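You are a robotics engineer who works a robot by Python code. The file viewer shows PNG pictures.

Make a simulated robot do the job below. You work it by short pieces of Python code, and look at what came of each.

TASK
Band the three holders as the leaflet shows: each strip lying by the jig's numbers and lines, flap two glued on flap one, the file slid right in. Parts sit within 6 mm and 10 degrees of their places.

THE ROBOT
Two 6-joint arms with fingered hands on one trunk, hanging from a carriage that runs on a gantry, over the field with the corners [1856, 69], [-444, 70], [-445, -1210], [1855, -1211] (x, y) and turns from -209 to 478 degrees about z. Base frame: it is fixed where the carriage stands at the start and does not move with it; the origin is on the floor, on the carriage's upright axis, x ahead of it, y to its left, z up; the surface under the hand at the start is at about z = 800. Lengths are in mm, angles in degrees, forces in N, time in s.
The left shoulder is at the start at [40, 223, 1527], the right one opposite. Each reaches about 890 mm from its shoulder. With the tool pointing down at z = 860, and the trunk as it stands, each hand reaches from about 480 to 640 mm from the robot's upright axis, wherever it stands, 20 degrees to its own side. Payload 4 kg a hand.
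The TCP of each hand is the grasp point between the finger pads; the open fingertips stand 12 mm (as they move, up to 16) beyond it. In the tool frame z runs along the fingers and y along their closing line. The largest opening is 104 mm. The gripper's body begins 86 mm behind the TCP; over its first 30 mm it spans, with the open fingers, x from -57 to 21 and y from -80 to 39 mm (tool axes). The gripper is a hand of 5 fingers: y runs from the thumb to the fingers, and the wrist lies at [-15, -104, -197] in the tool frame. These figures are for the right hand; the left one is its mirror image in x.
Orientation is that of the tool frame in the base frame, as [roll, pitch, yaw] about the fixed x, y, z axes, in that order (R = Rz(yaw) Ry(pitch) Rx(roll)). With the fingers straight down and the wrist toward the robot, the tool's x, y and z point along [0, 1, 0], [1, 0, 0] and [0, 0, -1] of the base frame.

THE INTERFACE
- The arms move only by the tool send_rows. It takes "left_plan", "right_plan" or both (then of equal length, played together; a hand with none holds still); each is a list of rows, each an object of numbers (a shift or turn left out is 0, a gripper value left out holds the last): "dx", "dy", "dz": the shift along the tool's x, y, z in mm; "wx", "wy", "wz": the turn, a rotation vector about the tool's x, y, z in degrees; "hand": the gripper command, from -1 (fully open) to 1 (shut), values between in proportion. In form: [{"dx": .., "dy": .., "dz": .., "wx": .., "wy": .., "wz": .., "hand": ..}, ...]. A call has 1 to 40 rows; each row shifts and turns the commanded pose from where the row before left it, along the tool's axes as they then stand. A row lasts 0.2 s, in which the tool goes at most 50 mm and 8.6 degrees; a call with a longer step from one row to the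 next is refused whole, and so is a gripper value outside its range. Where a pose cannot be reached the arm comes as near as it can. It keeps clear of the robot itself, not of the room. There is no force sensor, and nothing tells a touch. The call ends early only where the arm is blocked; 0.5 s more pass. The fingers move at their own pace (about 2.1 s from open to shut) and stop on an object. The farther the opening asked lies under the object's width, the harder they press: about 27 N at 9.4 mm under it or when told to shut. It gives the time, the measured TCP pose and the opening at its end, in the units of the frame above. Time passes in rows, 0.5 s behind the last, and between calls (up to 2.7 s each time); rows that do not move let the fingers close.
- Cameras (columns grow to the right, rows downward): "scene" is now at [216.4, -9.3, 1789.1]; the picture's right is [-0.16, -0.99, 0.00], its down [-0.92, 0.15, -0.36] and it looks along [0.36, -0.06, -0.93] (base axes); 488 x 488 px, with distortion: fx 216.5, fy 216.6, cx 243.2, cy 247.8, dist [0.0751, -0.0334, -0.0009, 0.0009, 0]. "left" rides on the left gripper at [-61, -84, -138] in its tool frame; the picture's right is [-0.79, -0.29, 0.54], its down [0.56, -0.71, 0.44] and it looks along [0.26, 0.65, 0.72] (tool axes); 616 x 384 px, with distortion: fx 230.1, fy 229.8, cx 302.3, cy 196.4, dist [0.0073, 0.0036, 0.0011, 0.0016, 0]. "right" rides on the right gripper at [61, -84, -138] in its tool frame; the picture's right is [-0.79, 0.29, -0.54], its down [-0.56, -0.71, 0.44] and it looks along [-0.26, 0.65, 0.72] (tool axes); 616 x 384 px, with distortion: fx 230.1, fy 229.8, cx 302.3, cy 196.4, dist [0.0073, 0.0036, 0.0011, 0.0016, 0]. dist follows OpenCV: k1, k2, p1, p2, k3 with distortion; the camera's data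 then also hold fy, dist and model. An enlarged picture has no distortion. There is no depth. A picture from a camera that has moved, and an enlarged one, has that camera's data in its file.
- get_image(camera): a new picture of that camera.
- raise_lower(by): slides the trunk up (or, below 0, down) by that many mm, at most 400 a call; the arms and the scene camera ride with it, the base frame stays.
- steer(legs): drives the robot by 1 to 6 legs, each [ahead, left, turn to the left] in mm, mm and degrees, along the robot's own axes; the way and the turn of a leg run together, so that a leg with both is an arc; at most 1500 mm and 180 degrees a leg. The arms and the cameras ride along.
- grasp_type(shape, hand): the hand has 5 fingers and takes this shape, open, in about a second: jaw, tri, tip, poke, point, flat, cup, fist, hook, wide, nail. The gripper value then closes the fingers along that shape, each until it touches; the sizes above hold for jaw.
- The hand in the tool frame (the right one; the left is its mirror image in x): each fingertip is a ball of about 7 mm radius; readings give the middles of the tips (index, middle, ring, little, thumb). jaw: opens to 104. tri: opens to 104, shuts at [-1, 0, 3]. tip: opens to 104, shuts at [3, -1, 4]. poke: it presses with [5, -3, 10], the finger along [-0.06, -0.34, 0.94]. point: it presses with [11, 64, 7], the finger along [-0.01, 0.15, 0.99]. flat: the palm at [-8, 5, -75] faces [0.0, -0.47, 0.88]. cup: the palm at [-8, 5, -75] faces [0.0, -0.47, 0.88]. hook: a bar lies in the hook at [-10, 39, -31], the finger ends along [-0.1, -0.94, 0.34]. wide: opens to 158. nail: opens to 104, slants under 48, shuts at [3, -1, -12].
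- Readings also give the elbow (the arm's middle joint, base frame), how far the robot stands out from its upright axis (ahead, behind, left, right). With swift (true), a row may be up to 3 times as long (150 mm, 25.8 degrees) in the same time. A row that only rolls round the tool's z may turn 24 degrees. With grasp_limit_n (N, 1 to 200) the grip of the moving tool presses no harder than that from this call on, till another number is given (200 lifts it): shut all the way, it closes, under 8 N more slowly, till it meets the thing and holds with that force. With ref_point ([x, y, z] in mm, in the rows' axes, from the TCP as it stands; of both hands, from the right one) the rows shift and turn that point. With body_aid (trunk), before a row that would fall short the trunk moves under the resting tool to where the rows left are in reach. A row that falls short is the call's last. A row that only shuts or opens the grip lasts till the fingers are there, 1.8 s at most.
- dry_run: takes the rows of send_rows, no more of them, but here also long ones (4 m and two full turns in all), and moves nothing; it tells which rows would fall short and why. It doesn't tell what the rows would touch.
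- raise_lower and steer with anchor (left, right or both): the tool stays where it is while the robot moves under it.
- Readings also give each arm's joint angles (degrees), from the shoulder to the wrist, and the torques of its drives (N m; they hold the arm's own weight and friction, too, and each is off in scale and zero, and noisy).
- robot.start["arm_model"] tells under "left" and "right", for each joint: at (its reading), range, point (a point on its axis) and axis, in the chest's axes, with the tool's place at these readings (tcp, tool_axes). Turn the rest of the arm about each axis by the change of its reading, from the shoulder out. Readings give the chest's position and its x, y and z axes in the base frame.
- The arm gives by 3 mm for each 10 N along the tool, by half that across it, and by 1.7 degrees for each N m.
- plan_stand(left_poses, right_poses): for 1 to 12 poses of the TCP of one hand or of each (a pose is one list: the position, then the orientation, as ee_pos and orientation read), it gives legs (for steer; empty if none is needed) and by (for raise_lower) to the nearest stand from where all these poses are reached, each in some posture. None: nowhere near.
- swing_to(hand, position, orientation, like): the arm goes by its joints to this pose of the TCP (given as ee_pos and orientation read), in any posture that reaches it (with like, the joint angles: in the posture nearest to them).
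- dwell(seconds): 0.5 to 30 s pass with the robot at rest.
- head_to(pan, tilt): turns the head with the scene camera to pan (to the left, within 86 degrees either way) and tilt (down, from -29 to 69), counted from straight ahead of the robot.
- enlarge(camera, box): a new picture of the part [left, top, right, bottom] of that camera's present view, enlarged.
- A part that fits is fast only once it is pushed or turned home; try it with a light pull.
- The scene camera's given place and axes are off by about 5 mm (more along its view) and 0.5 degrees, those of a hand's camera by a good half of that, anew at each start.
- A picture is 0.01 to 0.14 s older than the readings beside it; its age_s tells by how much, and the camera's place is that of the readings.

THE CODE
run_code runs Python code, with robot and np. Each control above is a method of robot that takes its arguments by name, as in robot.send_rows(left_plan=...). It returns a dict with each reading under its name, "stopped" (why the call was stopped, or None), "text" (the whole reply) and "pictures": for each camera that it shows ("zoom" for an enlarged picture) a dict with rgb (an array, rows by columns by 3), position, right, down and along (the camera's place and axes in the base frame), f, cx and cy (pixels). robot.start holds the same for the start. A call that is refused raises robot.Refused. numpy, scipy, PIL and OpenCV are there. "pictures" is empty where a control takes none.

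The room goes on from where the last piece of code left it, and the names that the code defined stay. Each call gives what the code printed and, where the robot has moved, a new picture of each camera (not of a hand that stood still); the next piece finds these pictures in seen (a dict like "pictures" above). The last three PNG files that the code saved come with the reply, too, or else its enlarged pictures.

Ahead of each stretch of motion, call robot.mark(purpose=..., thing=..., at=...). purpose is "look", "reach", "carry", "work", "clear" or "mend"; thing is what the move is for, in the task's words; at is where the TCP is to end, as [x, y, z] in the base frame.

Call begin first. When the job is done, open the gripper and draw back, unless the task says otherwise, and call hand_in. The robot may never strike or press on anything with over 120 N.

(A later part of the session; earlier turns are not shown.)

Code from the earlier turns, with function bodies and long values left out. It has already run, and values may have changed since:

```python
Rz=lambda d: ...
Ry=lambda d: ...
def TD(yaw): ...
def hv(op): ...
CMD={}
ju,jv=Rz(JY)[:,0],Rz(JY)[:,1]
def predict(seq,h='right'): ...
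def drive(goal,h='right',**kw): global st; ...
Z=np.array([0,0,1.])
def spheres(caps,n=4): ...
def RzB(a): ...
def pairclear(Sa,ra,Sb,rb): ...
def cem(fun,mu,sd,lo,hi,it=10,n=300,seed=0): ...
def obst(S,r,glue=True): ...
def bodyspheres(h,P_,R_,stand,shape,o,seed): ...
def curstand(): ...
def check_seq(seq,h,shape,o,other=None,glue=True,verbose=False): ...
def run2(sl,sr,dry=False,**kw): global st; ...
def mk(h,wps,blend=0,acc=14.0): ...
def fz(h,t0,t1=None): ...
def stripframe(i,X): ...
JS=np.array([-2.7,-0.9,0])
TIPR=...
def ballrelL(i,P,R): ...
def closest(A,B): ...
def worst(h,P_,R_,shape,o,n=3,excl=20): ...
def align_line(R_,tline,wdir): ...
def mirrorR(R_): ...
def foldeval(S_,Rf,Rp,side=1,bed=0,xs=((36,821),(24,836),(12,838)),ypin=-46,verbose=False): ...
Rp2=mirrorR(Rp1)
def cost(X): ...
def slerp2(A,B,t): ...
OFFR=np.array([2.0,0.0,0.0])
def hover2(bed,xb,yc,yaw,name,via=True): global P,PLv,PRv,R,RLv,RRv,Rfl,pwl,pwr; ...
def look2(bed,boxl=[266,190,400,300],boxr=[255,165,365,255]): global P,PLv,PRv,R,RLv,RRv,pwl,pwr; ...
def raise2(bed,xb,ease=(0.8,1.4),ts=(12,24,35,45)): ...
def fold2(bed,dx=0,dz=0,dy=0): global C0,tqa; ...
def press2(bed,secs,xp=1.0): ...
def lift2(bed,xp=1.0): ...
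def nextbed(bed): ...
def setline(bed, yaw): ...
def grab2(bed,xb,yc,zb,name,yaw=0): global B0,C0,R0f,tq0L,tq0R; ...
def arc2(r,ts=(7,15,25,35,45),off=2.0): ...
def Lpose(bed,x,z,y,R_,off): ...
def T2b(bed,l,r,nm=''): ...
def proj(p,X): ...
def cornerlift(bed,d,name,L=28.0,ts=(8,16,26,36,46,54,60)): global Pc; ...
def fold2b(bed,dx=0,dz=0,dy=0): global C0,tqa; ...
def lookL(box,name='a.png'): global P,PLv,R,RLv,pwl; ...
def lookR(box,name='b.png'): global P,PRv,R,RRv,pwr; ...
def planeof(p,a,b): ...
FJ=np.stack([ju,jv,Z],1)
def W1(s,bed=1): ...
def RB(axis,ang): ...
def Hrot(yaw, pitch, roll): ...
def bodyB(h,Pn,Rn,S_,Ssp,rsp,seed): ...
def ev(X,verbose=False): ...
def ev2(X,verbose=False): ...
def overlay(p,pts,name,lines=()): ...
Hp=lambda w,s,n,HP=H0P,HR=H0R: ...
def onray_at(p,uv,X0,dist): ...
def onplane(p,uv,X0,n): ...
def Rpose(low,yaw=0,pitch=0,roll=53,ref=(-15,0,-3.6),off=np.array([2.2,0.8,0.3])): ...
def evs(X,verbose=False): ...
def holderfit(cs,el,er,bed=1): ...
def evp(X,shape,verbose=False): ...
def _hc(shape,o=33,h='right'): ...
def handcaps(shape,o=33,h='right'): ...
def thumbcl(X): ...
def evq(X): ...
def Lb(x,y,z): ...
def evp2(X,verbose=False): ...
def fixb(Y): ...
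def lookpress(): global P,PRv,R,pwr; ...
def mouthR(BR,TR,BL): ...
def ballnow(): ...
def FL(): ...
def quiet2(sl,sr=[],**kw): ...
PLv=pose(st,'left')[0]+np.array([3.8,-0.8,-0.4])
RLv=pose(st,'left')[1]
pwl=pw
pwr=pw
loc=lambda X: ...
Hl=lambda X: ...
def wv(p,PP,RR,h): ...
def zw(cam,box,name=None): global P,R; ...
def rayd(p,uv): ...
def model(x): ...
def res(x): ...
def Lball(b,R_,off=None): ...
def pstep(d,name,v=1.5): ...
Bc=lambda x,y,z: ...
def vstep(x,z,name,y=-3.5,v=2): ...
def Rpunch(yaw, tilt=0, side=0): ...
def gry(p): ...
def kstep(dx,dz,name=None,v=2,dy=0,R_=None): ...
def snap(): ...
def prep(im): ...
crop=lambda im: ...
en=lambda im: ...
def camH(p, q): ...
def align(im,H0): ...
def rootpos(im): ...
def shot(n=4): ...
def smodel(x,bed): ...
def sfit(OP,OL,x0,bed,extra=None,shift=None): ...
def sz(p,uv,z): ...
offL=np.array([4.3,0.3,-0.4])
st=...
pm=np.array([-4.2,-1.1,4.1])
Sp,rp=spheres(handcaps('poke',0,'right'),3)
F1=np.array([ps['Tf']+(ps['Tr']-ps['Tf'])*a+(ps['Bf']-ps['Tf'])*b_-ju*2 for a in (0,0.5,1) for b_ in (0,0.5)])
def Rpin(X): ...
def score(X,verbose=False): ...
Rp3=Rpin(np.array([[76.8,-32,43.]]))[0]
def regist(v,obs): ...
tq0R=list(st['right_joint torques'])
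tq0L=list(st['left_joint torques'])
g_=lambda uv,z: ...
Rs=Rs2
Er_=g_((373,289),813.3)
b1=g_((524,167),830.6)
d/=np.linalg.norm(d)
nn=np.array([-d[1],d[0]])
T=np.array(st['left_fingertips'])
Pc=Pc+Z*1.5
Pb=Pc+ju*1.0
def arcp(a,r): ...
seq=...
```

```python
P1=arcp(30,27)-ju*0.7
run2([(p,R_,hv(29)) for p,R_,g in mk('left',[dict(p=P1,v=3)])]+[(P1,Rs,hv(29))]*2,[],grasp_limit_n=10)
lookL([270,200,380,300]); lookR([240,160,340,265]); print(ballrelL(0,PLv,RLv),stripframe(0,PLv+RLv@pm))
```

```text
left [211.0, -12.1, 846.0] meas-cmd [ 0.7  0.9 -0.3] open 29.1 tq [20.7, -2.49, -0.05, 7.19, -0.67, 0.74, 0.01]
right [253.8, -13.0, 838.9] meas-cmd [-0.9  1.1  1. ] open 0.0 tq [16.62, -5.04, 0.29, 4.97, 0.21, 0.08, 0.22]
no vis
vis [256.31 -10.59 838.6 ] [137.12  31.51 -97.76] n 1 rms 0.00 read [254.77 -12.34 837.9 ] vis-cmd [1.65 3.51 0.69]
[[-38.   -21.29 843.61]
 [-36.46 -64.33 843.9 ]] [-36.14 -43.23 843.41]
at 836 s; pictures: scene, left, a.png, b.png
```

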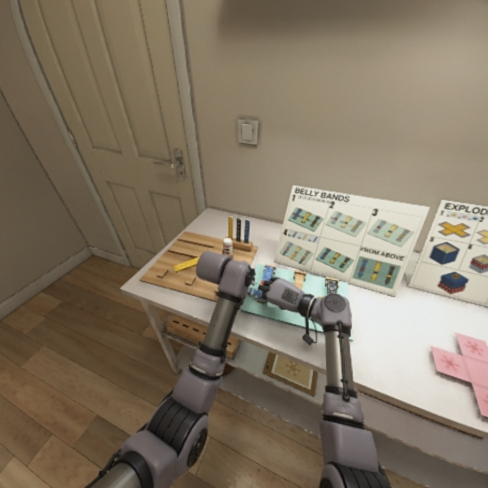

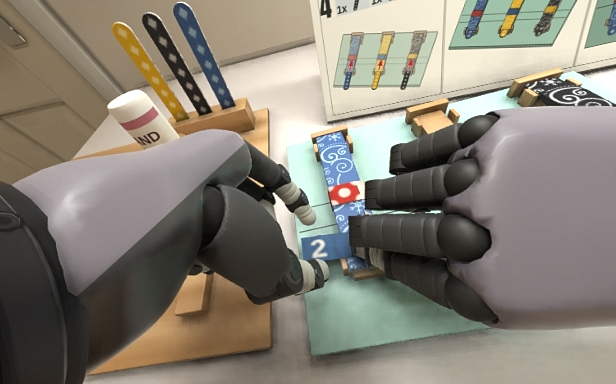

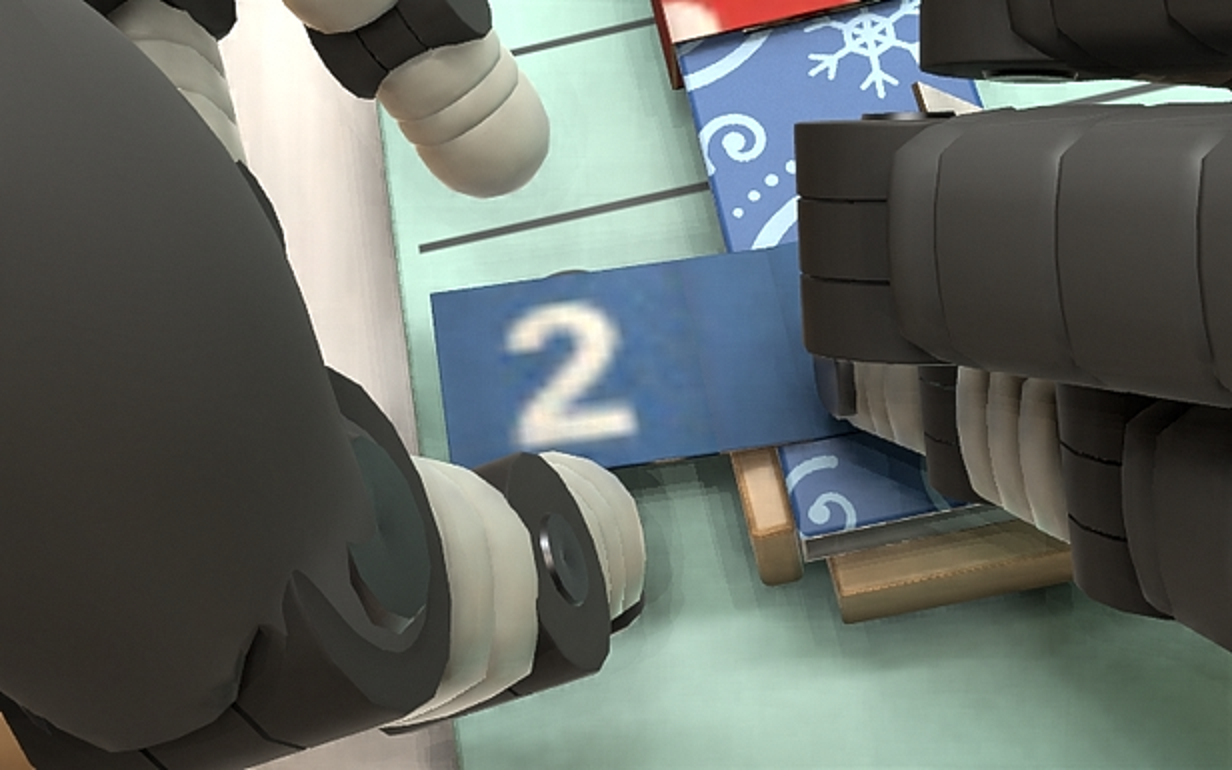

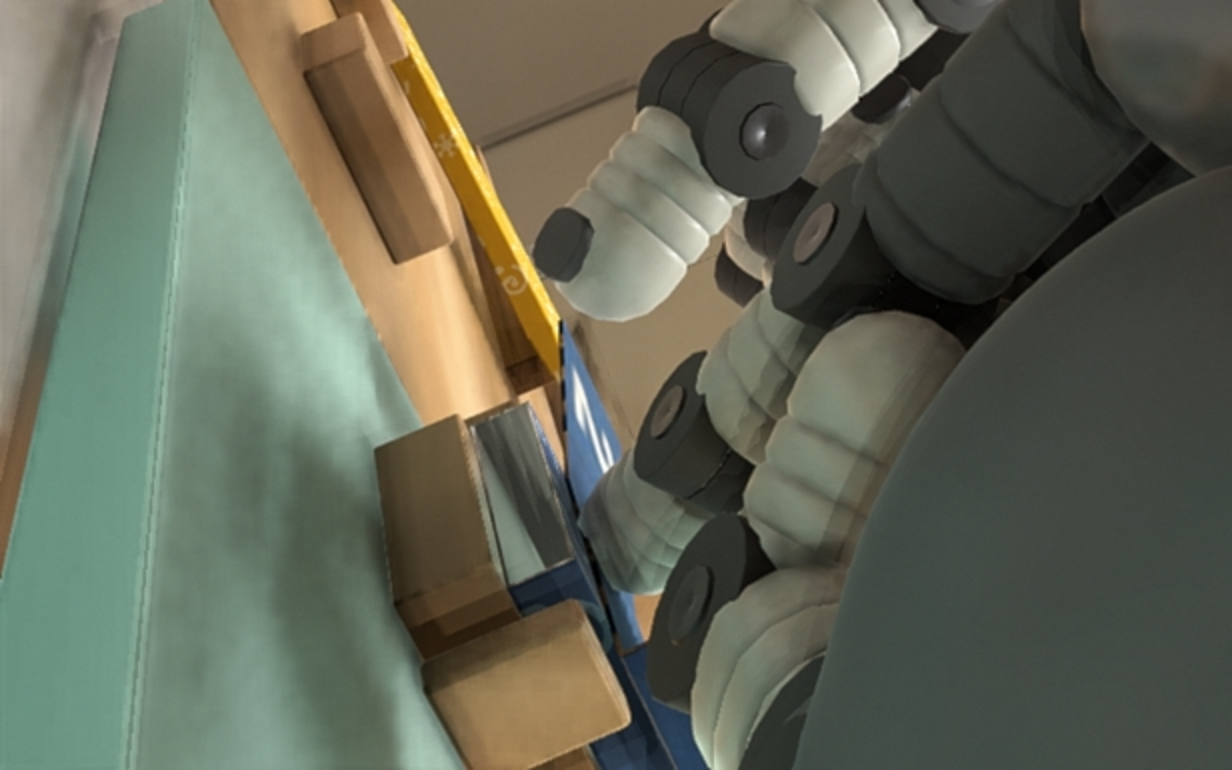

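```python
for z in (832,834,836): print(z,'Er',g_((431,294),z),'Ef~',g_((450,483),z),'B1r',g_((671,260),830.3+(z-830.3)*0.25),'B1f',g_((716,455),830.3+(z-830.3)*0.25))
print('bed',g_((826,559),822),'mouth',g_((801,536),829.8))
for y in (-53,-55,-57):
    print(y,[stripframe(0,onplane(pwr,uv,W1([0,y,830],0),jv)).round(1) for uv in ((559,322),(566,478),(590,555),(623,657))])
print('mouth R',[stripframe(0,onplane(pwr,uv,W1([0,-64,830],0),jv)).round(1) for uv in ((529,403),(570,558))], 'thumb',stripframe(0,onplane(pwr,(622,262),W1([0,-64.3,830],0),jv)).round(1))
```

```text
832 Er [-48.  -31.2 832. ] Ef~ [-48.5 -52.  832. ] B1r [-22.5 -32.6 830.7] B1f [-22.5 -54.1 830.7]
834 Er [-47.6 -32.3 834. ] Ef~ [-48.2 -52.8 834. ] B1r [-22.5 -32.8 831.2] B1f [-22.5 -54.3 831.2]
836 Er [-47.3 -33.3 836. ] Ef~ [-47.9 -53.6 836. ] B1r [-22.5 -33.1 831.7] B1f [-22.5 -54.5 831.7]
bed [-14.4 -63.1 822. ] mouth [-16.4 -63.1 829.8]
-53 [array([-45.4, -53. , 834.6]), array([-12.1, -53. , 829.6]), array([  2.5, -53. , 829.7]), array([ 19.1, -53. , 829.8])]
-55 [array([-41.8, -55. , 834.7]), array([ -9.1, -55. , 829.9]), array([  5.3, -55. , 829.9]), array([ 21.5, -55. , 830. ])]
-57 [array([-38.1, -57. , 834.8]), array([ -6.1, -57. , 830.1]), array([  8. , -57. , 830.1]), array([ 23.9, -57. , 830.3])]
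mouth R [array([-11.4, -64. , 829.5]), array([ 16.8, -64. , 829.1])] thumb [-32.2 -64.3 844.5]
at 836 s; pictures: none, as the robot has not moved
```

```python
Pc=CMD['left'][0]+ju*(-40+36.1)+jv*(-43.2+43.2)+Z*(833.0-843.6)
run2([(p,R_,hv(28)) for p,R_,g in mk('left',[dict(p=Pc+Z*5,v=4),dict(p=Pc,v=2)],blend=2)],[])
lookL([270,200,380,300]); lookR([260,175,310,245]); print(ballrelL(0,PLv,RLv),stripframe(0,PLv+RLv@pm),st['left_fingertips'])
```

```text
left [206.5, -11.7, 836.1] meas-cmd [0.  1.7 0.4] open 28.9 tq [20.4, -1.51, -0.1, 6.99, -0.62, 0.67, 0.01]
right [253.8, -12.9, 838.9] meas-cmd [-0.9  1.2  1. ] open 0.0 tq [16.63, -5.13, 0.26, 5.04, 0.29, 0.05, 0.21]
no vis
vis [256.4  -10.54 838.42] [137.12  31.52 -97.75] n 1 rms 0.00 read [254.87 -12.24 837.9 ] vis-cmd [1.74 3.55 0.51]
[[-41.91 -21.08 833.78]
 [-40.9  -63.5  834.  ]] [-40.58 -42.4  833.51] [[-6.9, 20.1, 4.1], [9.7, -3.6, -47.4], [26.6, -7.0, -55.9], [42.4, -9.7, -61.8], [-0.3, -21.8, 2.8]]
at 838 s; pictures: scene, left, a.png, b.png
```

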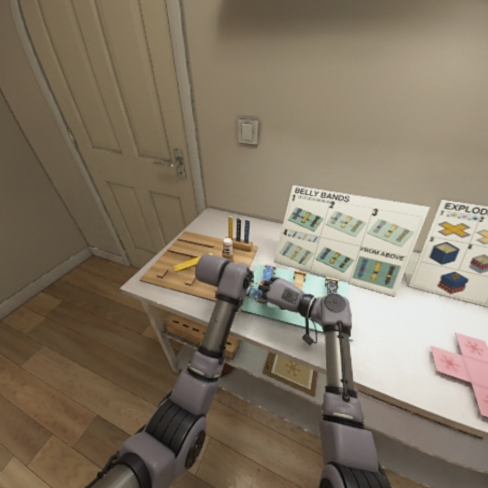

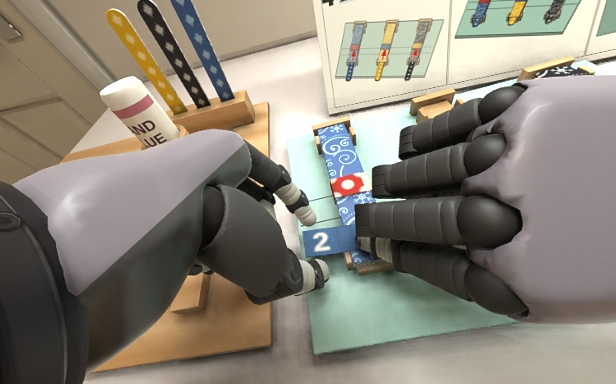

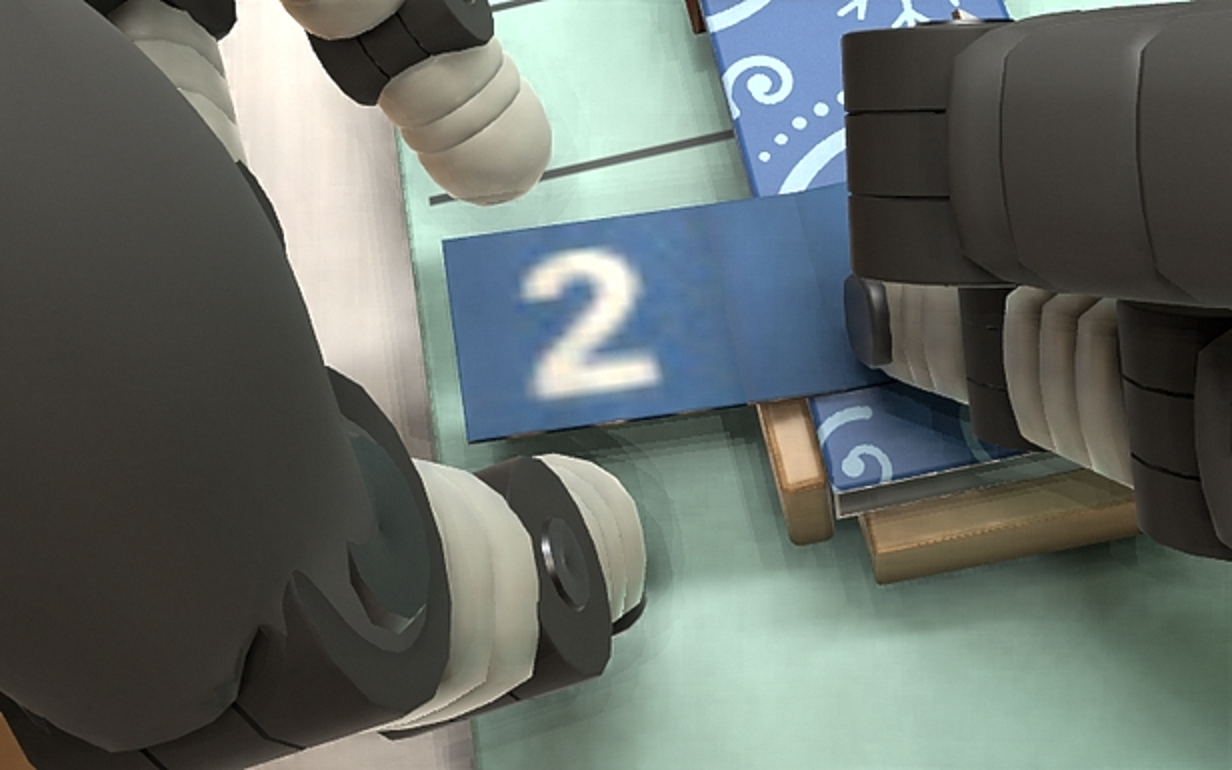

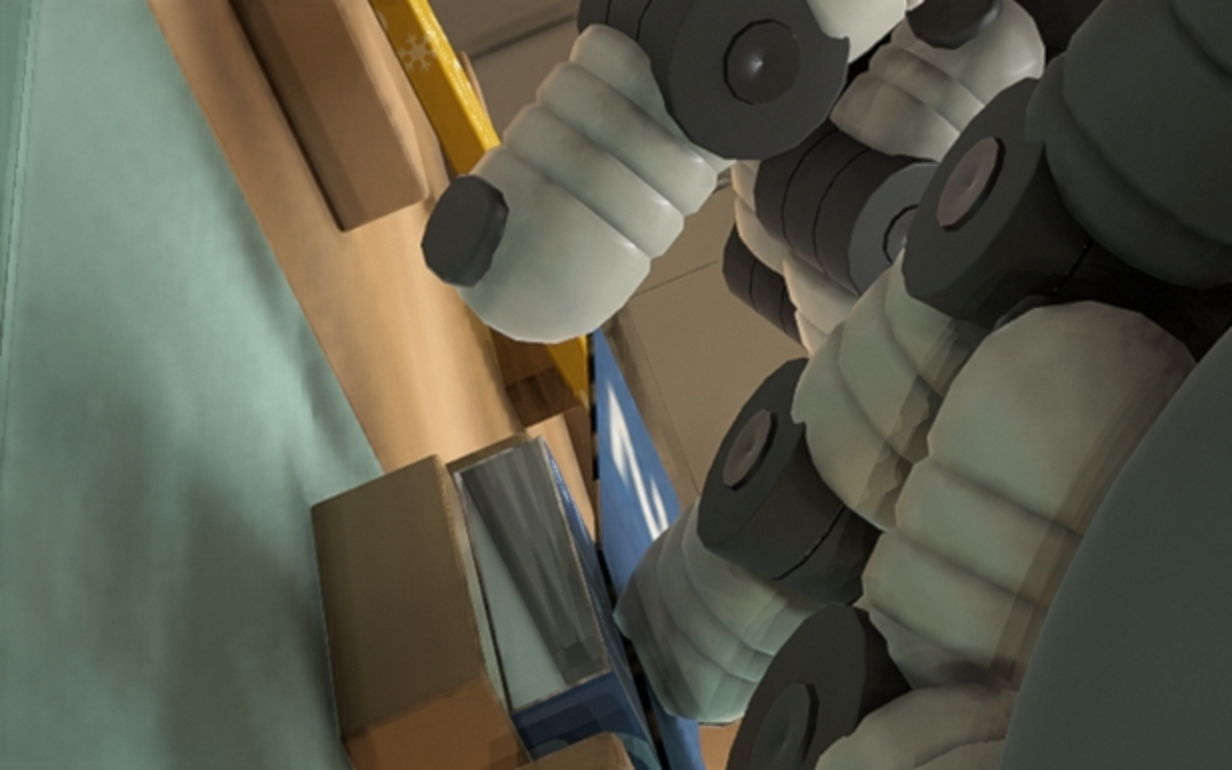

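```python
th=stripframe(0,onplane(pwr,(550,250),W1([0,-63.5,830],0),jv)); e1=stripframe(0,onplane(pwr,(592,331),W1([0,-52.5,830],0),jv)); e2=stripframe(0,onplane(pwr,(599,540),W1([0,-53.3,830],0),jv))
print('thumb',th,'flap end',e1,'edge',e2,'r',92/(2*pwr['f'])*np.linalg.norm(W1(th,0)-np.array(pwr['position'])))
print(g_((442,240),834.5),g_((468,443),834.5))
zf=e1[2]+(e2[2]-e1[2])*7/abs(e2[0]-e1[0]); print('flap z at the tips',zf,'thumb above by',th[2]-zf)
```

```text
thumb [-38.79 -63.5  834.2 ] flap end [-43.69 -52.5  834.5 ] edge [-12.82 -53.3  829.95] r 7.387321133178697
[-48.6 -31.4 834.5] [-48.8 -52.8 834.5]
flap z at the tips 833.4677988650476 thumb above by 0.7324961349779642
at 838 s; pictures: none, as the robot has not moved
```

```python
Pc=Pc-Z*1.2
run2([(Pc,Rs,hv(28))]*2+[(Pc,Rs,hv(14))]*5,[],grasp_limit_n=2.5)
lookL([270,200,380,300]); lookR([260,175,310,245]); print(ballrelL(0,PLv,RLv),st['left_fingertips'])
```

```text
left [208.0, -11.7, 835.5] meas-cmd [1.5 1.7 1. ] open 19.3 tq [20.25, -2.17, -0.02, 7.28, -0.63, 0.81, -0.04]
right [253.9, -13.0, 838.8] meas-cmd [-0.8  1.1  0.9] open 0.0 tq [16.58, -5.14, 0.42, 5.04, 0.31, 0.02, 0.23]
no vis
vis [256.47 -10.55 838.44] [137.13  31.52 -97.76] n 1 rms 0.00 read [254.88 -12.32 837.88] vis-cmd [1.81 3.54 0.53]
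[[-39.72 -25.96 833.49]
 [-41.84 -57.98 833.43]] [[-6.8, 15.3, 3.9], [10.1, -4.4, -52.1], [26.6, -6.6, -60.5], [42.4, -8.7, -66.7], [0.9, -15.8, 2.1]]
at 840 s; pictures: scene, left, a.png, b.png
```

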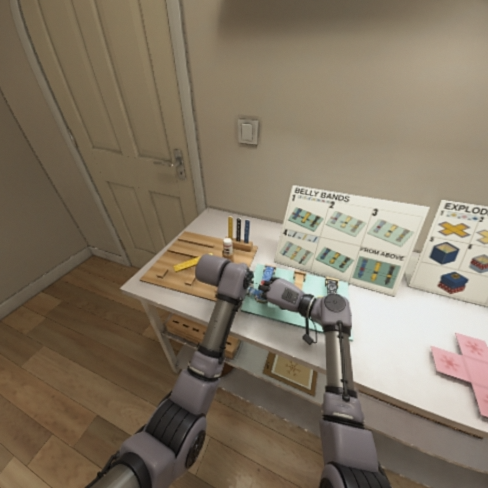

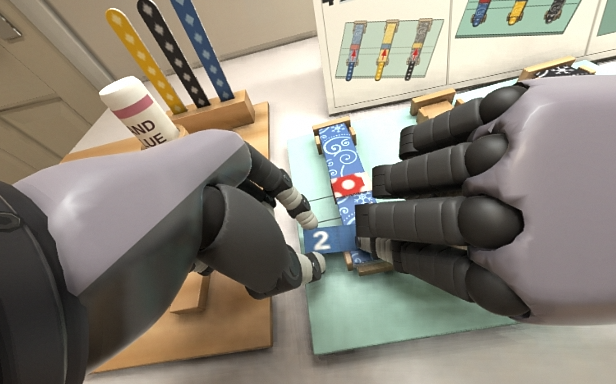

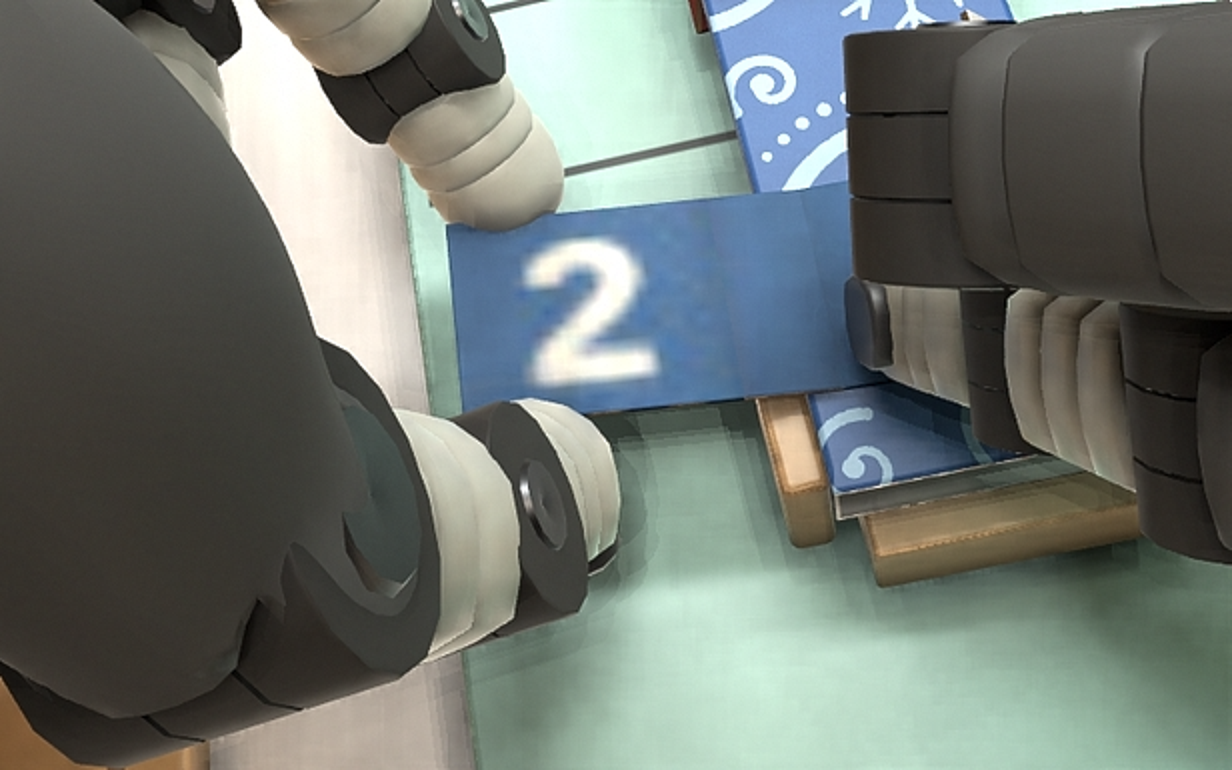

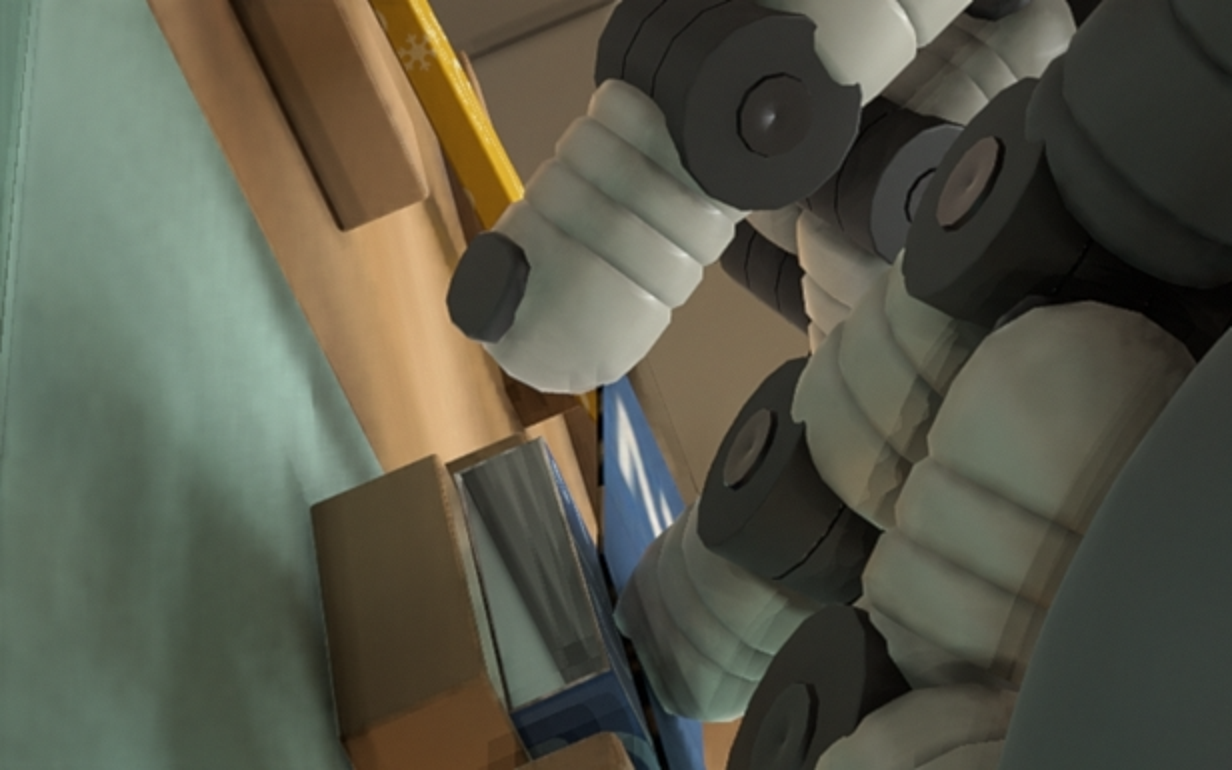

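```python
Pv=W1([70,-30,860],1)-OFFR-Rp2@TIPR; p0=CMD['right'][0]
sr=mk('right',[dict(p=p0+Z*8-jv*4,v=3.5),dict(p=p0+Z*15-jv*20+ju*6,v=8),dict(p=p0+Z*24-jv*30+ju*45,R=slerp2(Rp3,Rp2,0.25),v=16,w=6),dict(p=Pv-ju*45-jv*12+Z*6,R=Rp2,v=24,w=7),dict(p=Pv,v=18)],blend=6)
F1n=F1-ju*5
o2=check_seq(sr[3:],'right','poke',0,other=(F1n-[2.7,0.9,0],np.zeros(len(F1n)))); print(len(sr))
robot.mark(purpose='mend',thing='blue strip',at=[float(v) for v in Pv.round()])
if o2[:,-3].min()>1 and o2[:,-2].min()>0:
    run2([],sr); lookL([280,195,420,310]); lookR([130,150,290,260]); print(ballrelL(0,PLv,RLv),st['left_fingertips'])
```

```text
min qual 3 obst 4 other 4
17
left [207.6, -12.1, 835.3] meas-cmd [1.1 1.3 0.8] open 11.2 tq [20.33, -1.84, 0.01, 7.0, -0.61, 0.71, -0.06]
right [434.9, 25.2, 861.7] meas-cmd [-1.8 -0.4  0.6] open 0.0 tq [17.95, -0.67, 0.26, 6.41, 0.45, 0.43, 0.21]
vis [211.35 -11.45 835.05] [-177.84   20.78 -163.38] n 4 rms 0.03 read [206.68 -11.53 834.67] vis-cmd [4.9  1.96 0.57]
vis [438.38  27.12 862.11] [ 136.61  -16.15 -124.87] n 4 rms 0.06 read [435.21  27.05 861.89] vis-cmd [1.72 1.57 1.01]
[[-39.5  -28.46 832.11]
 [-41.25 -57.24 833.04]] [[-6.4, 12.5, 5.1], [9.6, -3.5, -47.2], [26.2, -7.3, -54.9], [42.7, -10.3, -62.0], [0.1, -15.5, 2.7]]
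at 844 s; pictures: scene, right, left, a.png, b.png
```

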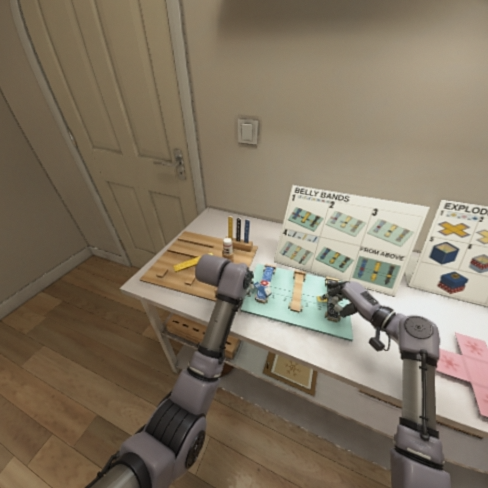

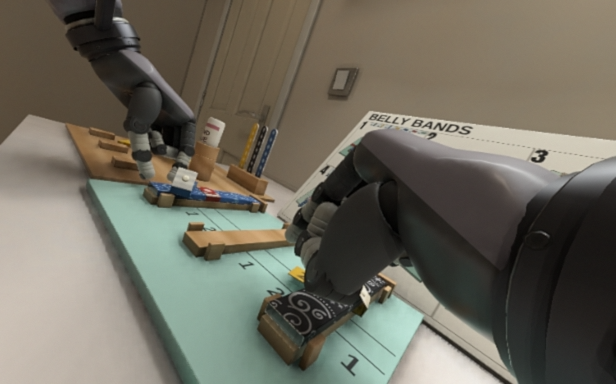

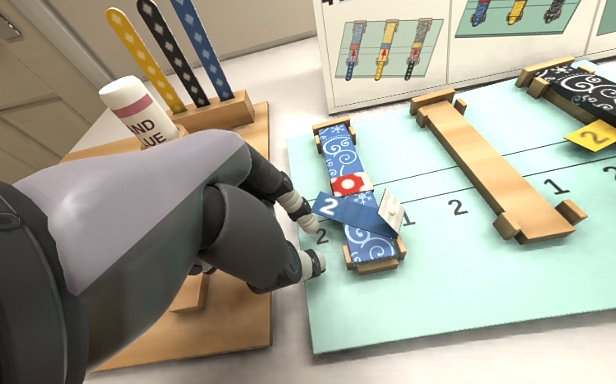

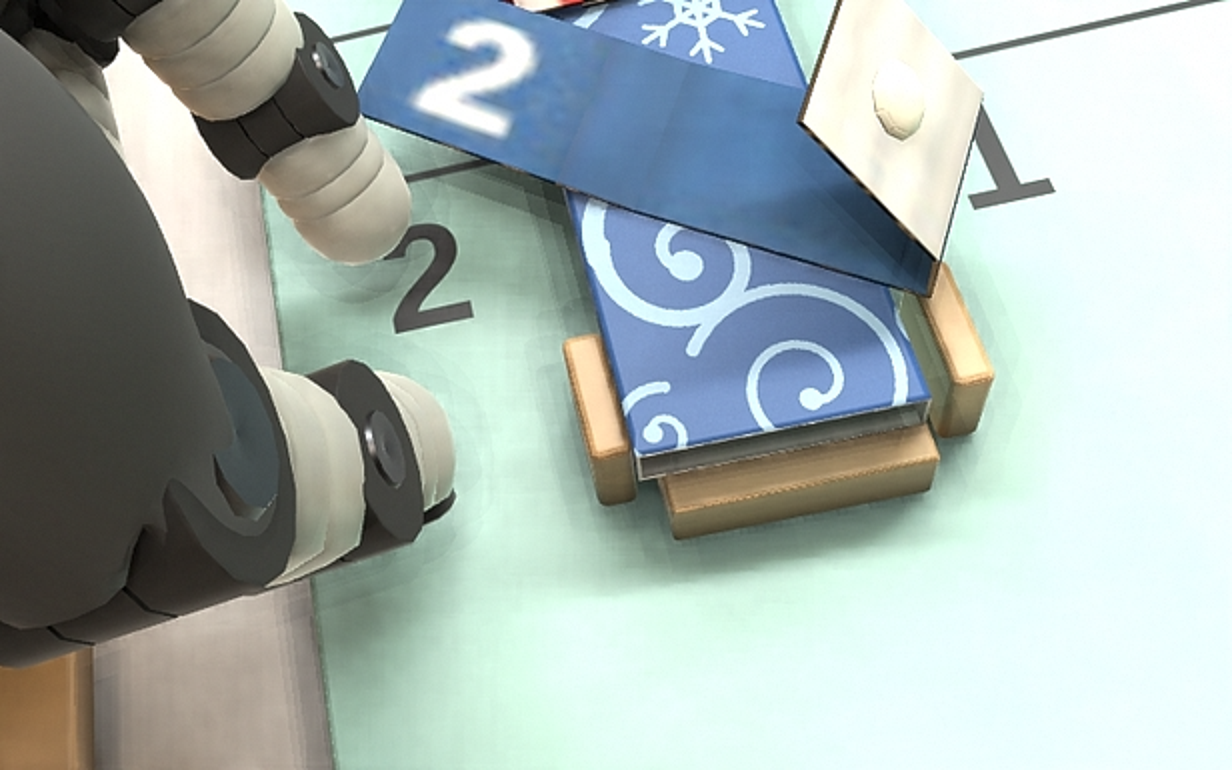

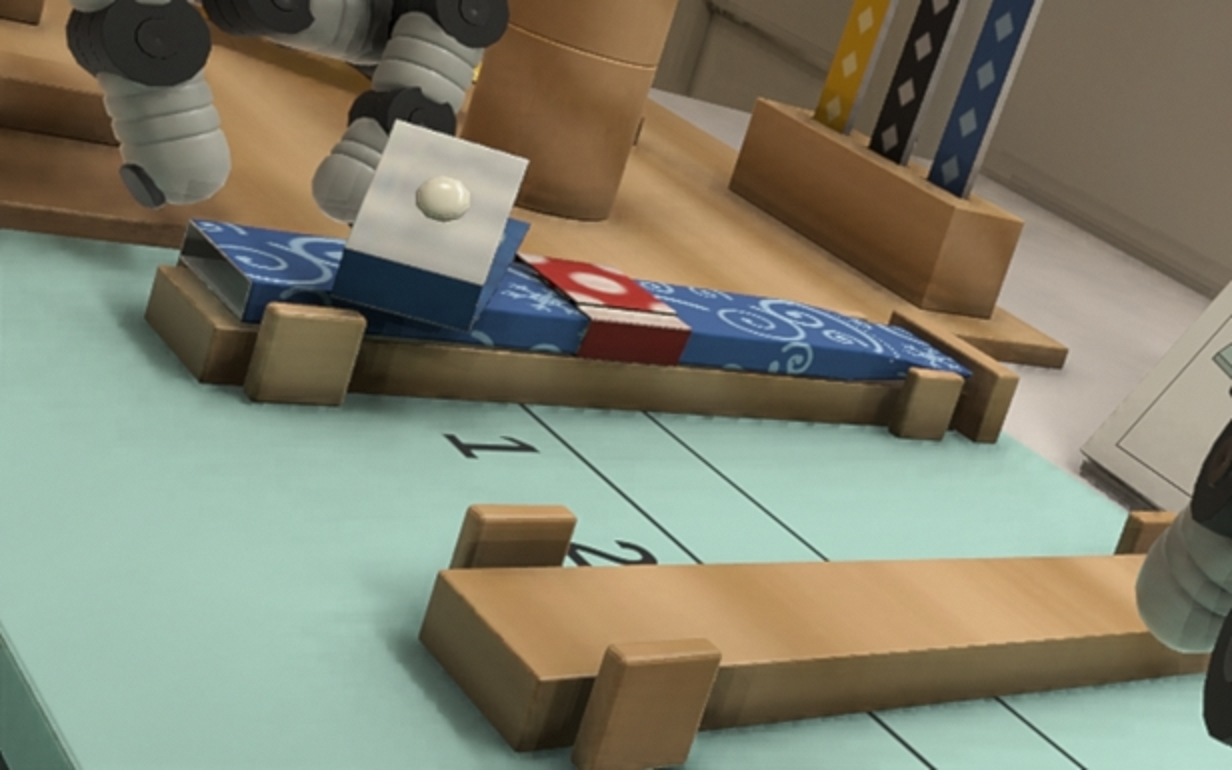

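```python
OP=[(pwl,(361,117),'Ef'),(pwl,(932,297),'Af'),(pwl,(940,260),'Bf'),(pwl,(985,94),'Br'),(pwl,(799,122),'Tf'),
    (pwr,(396,120),'Tf'),(pwr,(528,159),'Tr'),(pwr,(345,248),'Bf'),(pwr,(484,287),'Br'),(pwr,(333,295),'Af'),(pwr,(470,331),'Ar'),(pwr,(529,223),'Er')]
OL=[(pwl,(700,231),'A1f','Af'),(pwl,(760,79),'A1r','Ar'),(pwl,(500,164),'B1f','Ef'),(pwl,(520,7),'B1r','Er')]
xs,ps=sfit(OP,OL,[8,-28,830.5,-27,0,0,94,39,10,0],0)
fdir=(ps['Tf']-ps['Bf'])/24; wdir=(ps['Tr']-ps['Tf'])/21; nrm=np.cross(wdir,fdir); nrm*=np.sign(nrm[2]); print(FJ.T@fdir,FJ.T@wdir,FJ.T@nrm)
print('shut tip readings seen so far', st['left_fingertips'])
```

```text
[ 10.  -34.6 830.2 -32.1   0.4   0.2  90.6  36.4  14.3  -7.3   0.    0.    0. ] rms 0.19
{'Af': [17.6, -51.7, 830.1], 'Ar': [28.7, -33.9, 830.3], 'Bf': [17.4, -51.7, 838.9], 'Br': [28.6, -33.9, 839.1], 'Tf': [5.1, -44.1, 858.1], 'Tr': [16.3, -26.3, 858.2], 'A1f': [-8.7, -35.2, 830.0], 'A1r': [2.5, -17.4, 830.2], 'B1f': [-15.9, -30.7, 832.2], 'B1r': [-4.7, -12.9, 832.3], 'Ef': [-38.0, -16.8, 835.2], 'Er': [-26.9, 1.0, 835.4]}
[-0.51  0.32  0.8 ] [0.53 0.85 0.01] [ 0.67 -0.43  0.6 ]
shut tip readings seen so far [[-6.4, 12.5, 5.1], [9.6, -3.5, -47.2], [26.2, -7.3, -54.9], [42.7, -10.3, -62.0], [0.1, -15.5, 2.7]]
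at 844 s; pictures: none, as the robot has not moved
```

```python
BL=np.array([-5.9,14.3,0.6]); BL/=np.linalg.norm(BL); PM0=np.array([-3.1,0.3,3.4])
def Rface(yaw,lean):
    R_=align_line(TD(-67.6),BL,[1,0,0]); return FJ@Rz(yaw)@Ry(-lean)@R_
for lean in (12,20,26):
    R_=Rface(-32,lean); Xp=ps['Tf']-fdir*5.2+wdir*5.5; P_=Xp-offL-R_@PM0
    print(lean,(FJ.T@R_@BL).round(2),worst('left',P_,R_,'tip',9),predict([(P_,R_,0)],'left').round())
for lean in (30,37):
    R_=Rface(0,lean); P_=W1([4.1,-6.3,846.3],1)-offL-R_@PM0
    print(lean,worst('left',P_,R_,'tip',0),predict([(P_,R_,0)],'left').round(),closest(bodyspheres('left',P_,R_,curstand(),'tip',0,st['left_joint angles']),bodyspheres('right',*CMD['right'],curstand(),'poke',0,st['right_joint angles'])))
```

```text
12 [ 0.83 -0.52  0.21] (-59, [(23, [-12.0, -34.0, 864.0], np.float64(8.5)), (31, [-21.0, -32.0, 876.0], np.float64(13.0)), (33, [23.0, -46.0, 875.0], np.float64(10.0))]) [[  72.   -1.    0.   32.   50. -105.  -80.   44.]]
20 [ 0.8  -0.5   0.34] (-61, [(20, [-13.0, -33.0, 861.0], np.float64(8.5)), (25, [-148.0, 31.0, 1001.0], np.float64(50.0)), (25, [-148.0, 31.0, 1001.0], np.float64(50.0))]) [[  71.    1.    0.   31.   58. -105.  -79.   53.]]
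26 [ 0.76 -0.48  0.44] (-62, [(4, [-161.0, 39.0, 982.0], np.float64(50.0)), (4, [-161.0, 39.0, 982.0], np.float64(50.0)), (4, [-161.0, 39.0, 982.0], np.float64(50.0))]) [[  69.    3.    0.   32.   64. -106.  -76.   60.]]
30 (-52, [(17, [80.0, -13.0, 860.0], np.float64(13.0)), (22, [80.0, -13.0, 860.0], np.float64(8.5)), (27, [117.0, -4.0, 869.0], np.float64(10.0))]) [[ 71.  -4.   0.  23.  63. -71. -65.  11.]] (np.float64(50.2), array([119.,  -7., 850.]), np.float64(7.5), array([180., -29., 860.]), np.float64(8.0))
37 (-53, [(14, [79.0, -13.0, 856.0], np.float64(13.0)), (19, [79.0, -13.0, 856.0], np.float64(8.5)), (25, [32.0, -26.0, 876.0], np.float64(20.0))]) [[ 68.  -3.   0.  25.  71. -72. -66.  15.]] (np.float64(50.6), array([119.,  -7., 851.]), np.float64(7.5), array([180., -29., 860.]), np.float64(8.0))
at 844 s; pictures: none, as the robot has not moved
```

```python
Sl,rl=spheres(handcaps('tip',9,'left'),3)
Xp=ps['Tf']-fdir*5.2+wdir*5.5; Ra=Rface(-32,18); Pa=Xp-offL-Ra@PM0; Rb=Rface(0,35); Pb=W1([4.1,-6.3,846.3],1)-offL-Rb@PM0
def score(X,verbose=False):
    S_=X[:,:4]; n=len(X); sc=[]
    Pr=np.array([W1([a,b_,c_]) for a,b_,c_ in X[:,4:7]])
    B,rb,Qr,qr=bodyB('right',Pr,np.tile(Rp2,(n,1,1)),S_,Sp,rp,st['right_joint angles']); sc+=[qr,obst(B,rb).min(1)]
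    for P_,R_ in ((Pa,Ra),(Pa+Z*25-ju*15,Ra),(Pb,Rb)):
        A,ra,Q,ql=bodyB('left',np.tile(P_,(n,1)),np.tile(R_,(n,1,1)),S_,Sl,rl,[55,0,0,60,50,-85,-70]); sc+=[ql,pairclear(A,ra,B,rb)*0.7,obst(A[:,len(Sl):],ra[len(Sl):]).min(1)]
        if verbose: print(Q[0].round(),ql)
    if verbose: print(Qr[0].round(),np.round(sc).ravel())
    c=curstand()
    return np.minimum(np.min(sc,0),10)-0.01*np.hypot(S_[:,0]-c[0],S_[:,1]-c[1])-0.1*np.abs(S_[:,2]-c[2])-0.02*np.abs(S_[:,3]-c[3])-0.03*np.abs(X[:,4]-70)-0.03*np.abs(X[:,5]+10)
c=curstand()
b=cem(score,[c[0]-20,c[1]+110,c[2],c[3],75,-10,865],[50,30,6,20,10,15,5],[150,-760,60,1090,55,-50,855],[600,-480,125,1250,130,60,890],it=12,n=200); print(b); score(b[1][None],True)
```

```text
(np.float64(2.910556174367066), array([ 162.68, -627.27,   78.52, 1186.23,   63.04,  -39.41,  887.66]))
[ 52.  -7.   0.  53.  52. -95. -65.] [9.41]
[ 51.  -5.   0.  60.  53. -99. -61.] [9.29]
[ 43. -14.   0.  58.  51. -59. -50.] [9.58]
[ 47.  11.   0.  54.  85. -78. -60.] [ 10.  50.   9.  91.  61.   9. 103.  83.  10.  34.  77.]
at 844 s; pictures: none, as the robot has not moved
```

```python
Ar=bodyspheres('right',*CMD['right'],curstand(),'poke',0,st['right_joint angles']); c=curstand()
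def score(X,verbose=False):
    S_=X[:,:4]; n=len(X); sc=[]
    Rd=RzB(S_[:,2]-c[2]); B=np.einsum('nij,mj->nmi',Rd,Ar[0]-np.array([c[0],c[1],0]))+np.stack([S_[:,0],S_[:,1],S_[:,3]-c[3]],1)[:,None]; rb=Ar[1]
    sc.append(obst(B,rb).min(1)*0.6)
    Ra=np.array([Rface(-32+d_,l) for l,d_ in X[:,[4,6]]]); Rb=np.array([Rface(0,l) for l in X[:,5]])
    for X_,R_ in ((Xp,Ra),(Xp+fdir*22,Ra),(W1([4.1,-6.3,846.3],1),Rb)):
        A,ra,Q,ql=bodyB('left',X_-offL-R_@PM0,R_,S_,Sl,rl,[55,0,0,60,50,-85,-70]); sc+=[ql,pairclear(A,ra,B,rb)*0.7,obst(A[:,len(Sl):],ra[len(Sl):]).min(1)*0.7]
        if verbose: print(Q[0].round(),ql)
    if verbose: print(np.round(sc).ravel())
    return np.minimum(np.min(sc,0),7)-0.015*np.hypot(S_[:,0]-c[0],S_[:,1]-c[1])-0.1*np.abs(S_[:,2]-c[2])-0.02*np.abs(S_[:,3]-c[3])-0.08*np.abs(X[:,4]-22)-0.2*np.abs(X[:,5]-37)-0.15*np.abs(X[:,6])
b=cem(score,[c[0]-20,c[1]+110,c[2],c[3]+30,18,35,3],[70,30,8,30,4,3,4],[150,-760,60,c[3],10,28,-1],[600,-480,125,1250,26,40,14],it=14,n=200); print(b); score(b[1][None],True)
```

```text
(np.float64(3.926585872472533), array([ 360.87, -647.22,   92.04, 1114.43,   22.17,   36.97,   13.92]))
[  58.    0.    0.   53.   62. -100.  -60.] [7.91]
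[  61.    1.    0.   51.   63. -101.  -60.] [7.02]
[ 52.  -7.   0.  55.  64. -75. -52.] [11.05]
[15.  8. 89. 46.  7. 97. 53. 11. 17. 51.]
at 844 s; pictures: none, as the robot has not moved
```

```python
G=np.array([361,-645,92.]); Ra=Rface(-19,22); Pa=Xp-offL-Ra@PM0
robot.mark(purpose='mend',thing='blue strip',at=[float(v) for v in Pa.round()])
p0=CMD['left'][0]
quiet2([(p,R_,hv(12)) for p,R_,g in mk('left',[dict(p=p0-ju*5-jv*4+Z*3,v=5),dict(p=p0-ju*4-jv*12+Z*44,v=14)],blend=4)],grasp_limit_n=10)
drive(G)
Pv=Pa+fdir*19
seq=mk('left',[dict(p=Pa+fdir*30+Z*8-ju*6,R=Ra,v=14,w=8),dict(p=Pv,v=7)],blend=5); seq=[(p,R_,hv(11)) for p,R_,g in seq]
Fl=np.array([ps['Tf']+wdir*a-fdir*b_ for a in (0,10,21) for b_ in (0,10)])+JS
o=check_seq(seq,'left','tip',11,other=(Fl,np.zeros(len(Fl)))); print(len(seq),o[-1].round())
if o[:,-3].min()>1 and o[:,-2].min()>5 and o[:,-1].min()>3:
    run2(seq,[]); lookL([270,170,400,290]); lookR([130,150,250,250]); print(ballrelL(0,PLv,RLv),st['left_fingertips'])
```

```text
base [ 358.5 -648.8   92.1] None
min qual 5 obst 23 other 9
16 [ 250.    3.  872.   61.    1.   50.   63. -101.  -61.    6.   24.    9.]
left [248.1, 1.4, 871.3] meas-cmd [-1.9 -1.5 -0.7] open 8.6 tq [24.07, -0.01, -0.21, 7.24, 0.56, 0.37, -0.03]
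right [403.7, 75.6, 861.4] meas-cmd [ 0.5  1.1 -0.9] open 0.0 tq [18.29, -0.82, 0.3, 6.15, 0.5, 0.42, 0.13]
vis [253.52   2.91 871.44] [157.42   9.13  97.05] n 1 rms 0.00 read [249.79   4.92 870.33] vis-cmd [ 3.52  0.04 -0.55]
vis [404.47  76.08 861.66] [ 136.67  -16.18 -125.11] n 4 rms 0.03 read [401.24  75.62 861.  ] vis-cmd [ 1.27  1.58 -0.64]
[[ 12.5  -38.2  872.46]
 [-12.44 -33.41 863.12]] [[-6.9, 12.8, 5.4], [9.6, -3.5, -47.2], [26.2, -7.3, -54.9], [42.7, -10.3, -62.0], [0.0, -13.3, 3.6]]
at 851 s; pictures: scene, right, left, a.png, b.png
```

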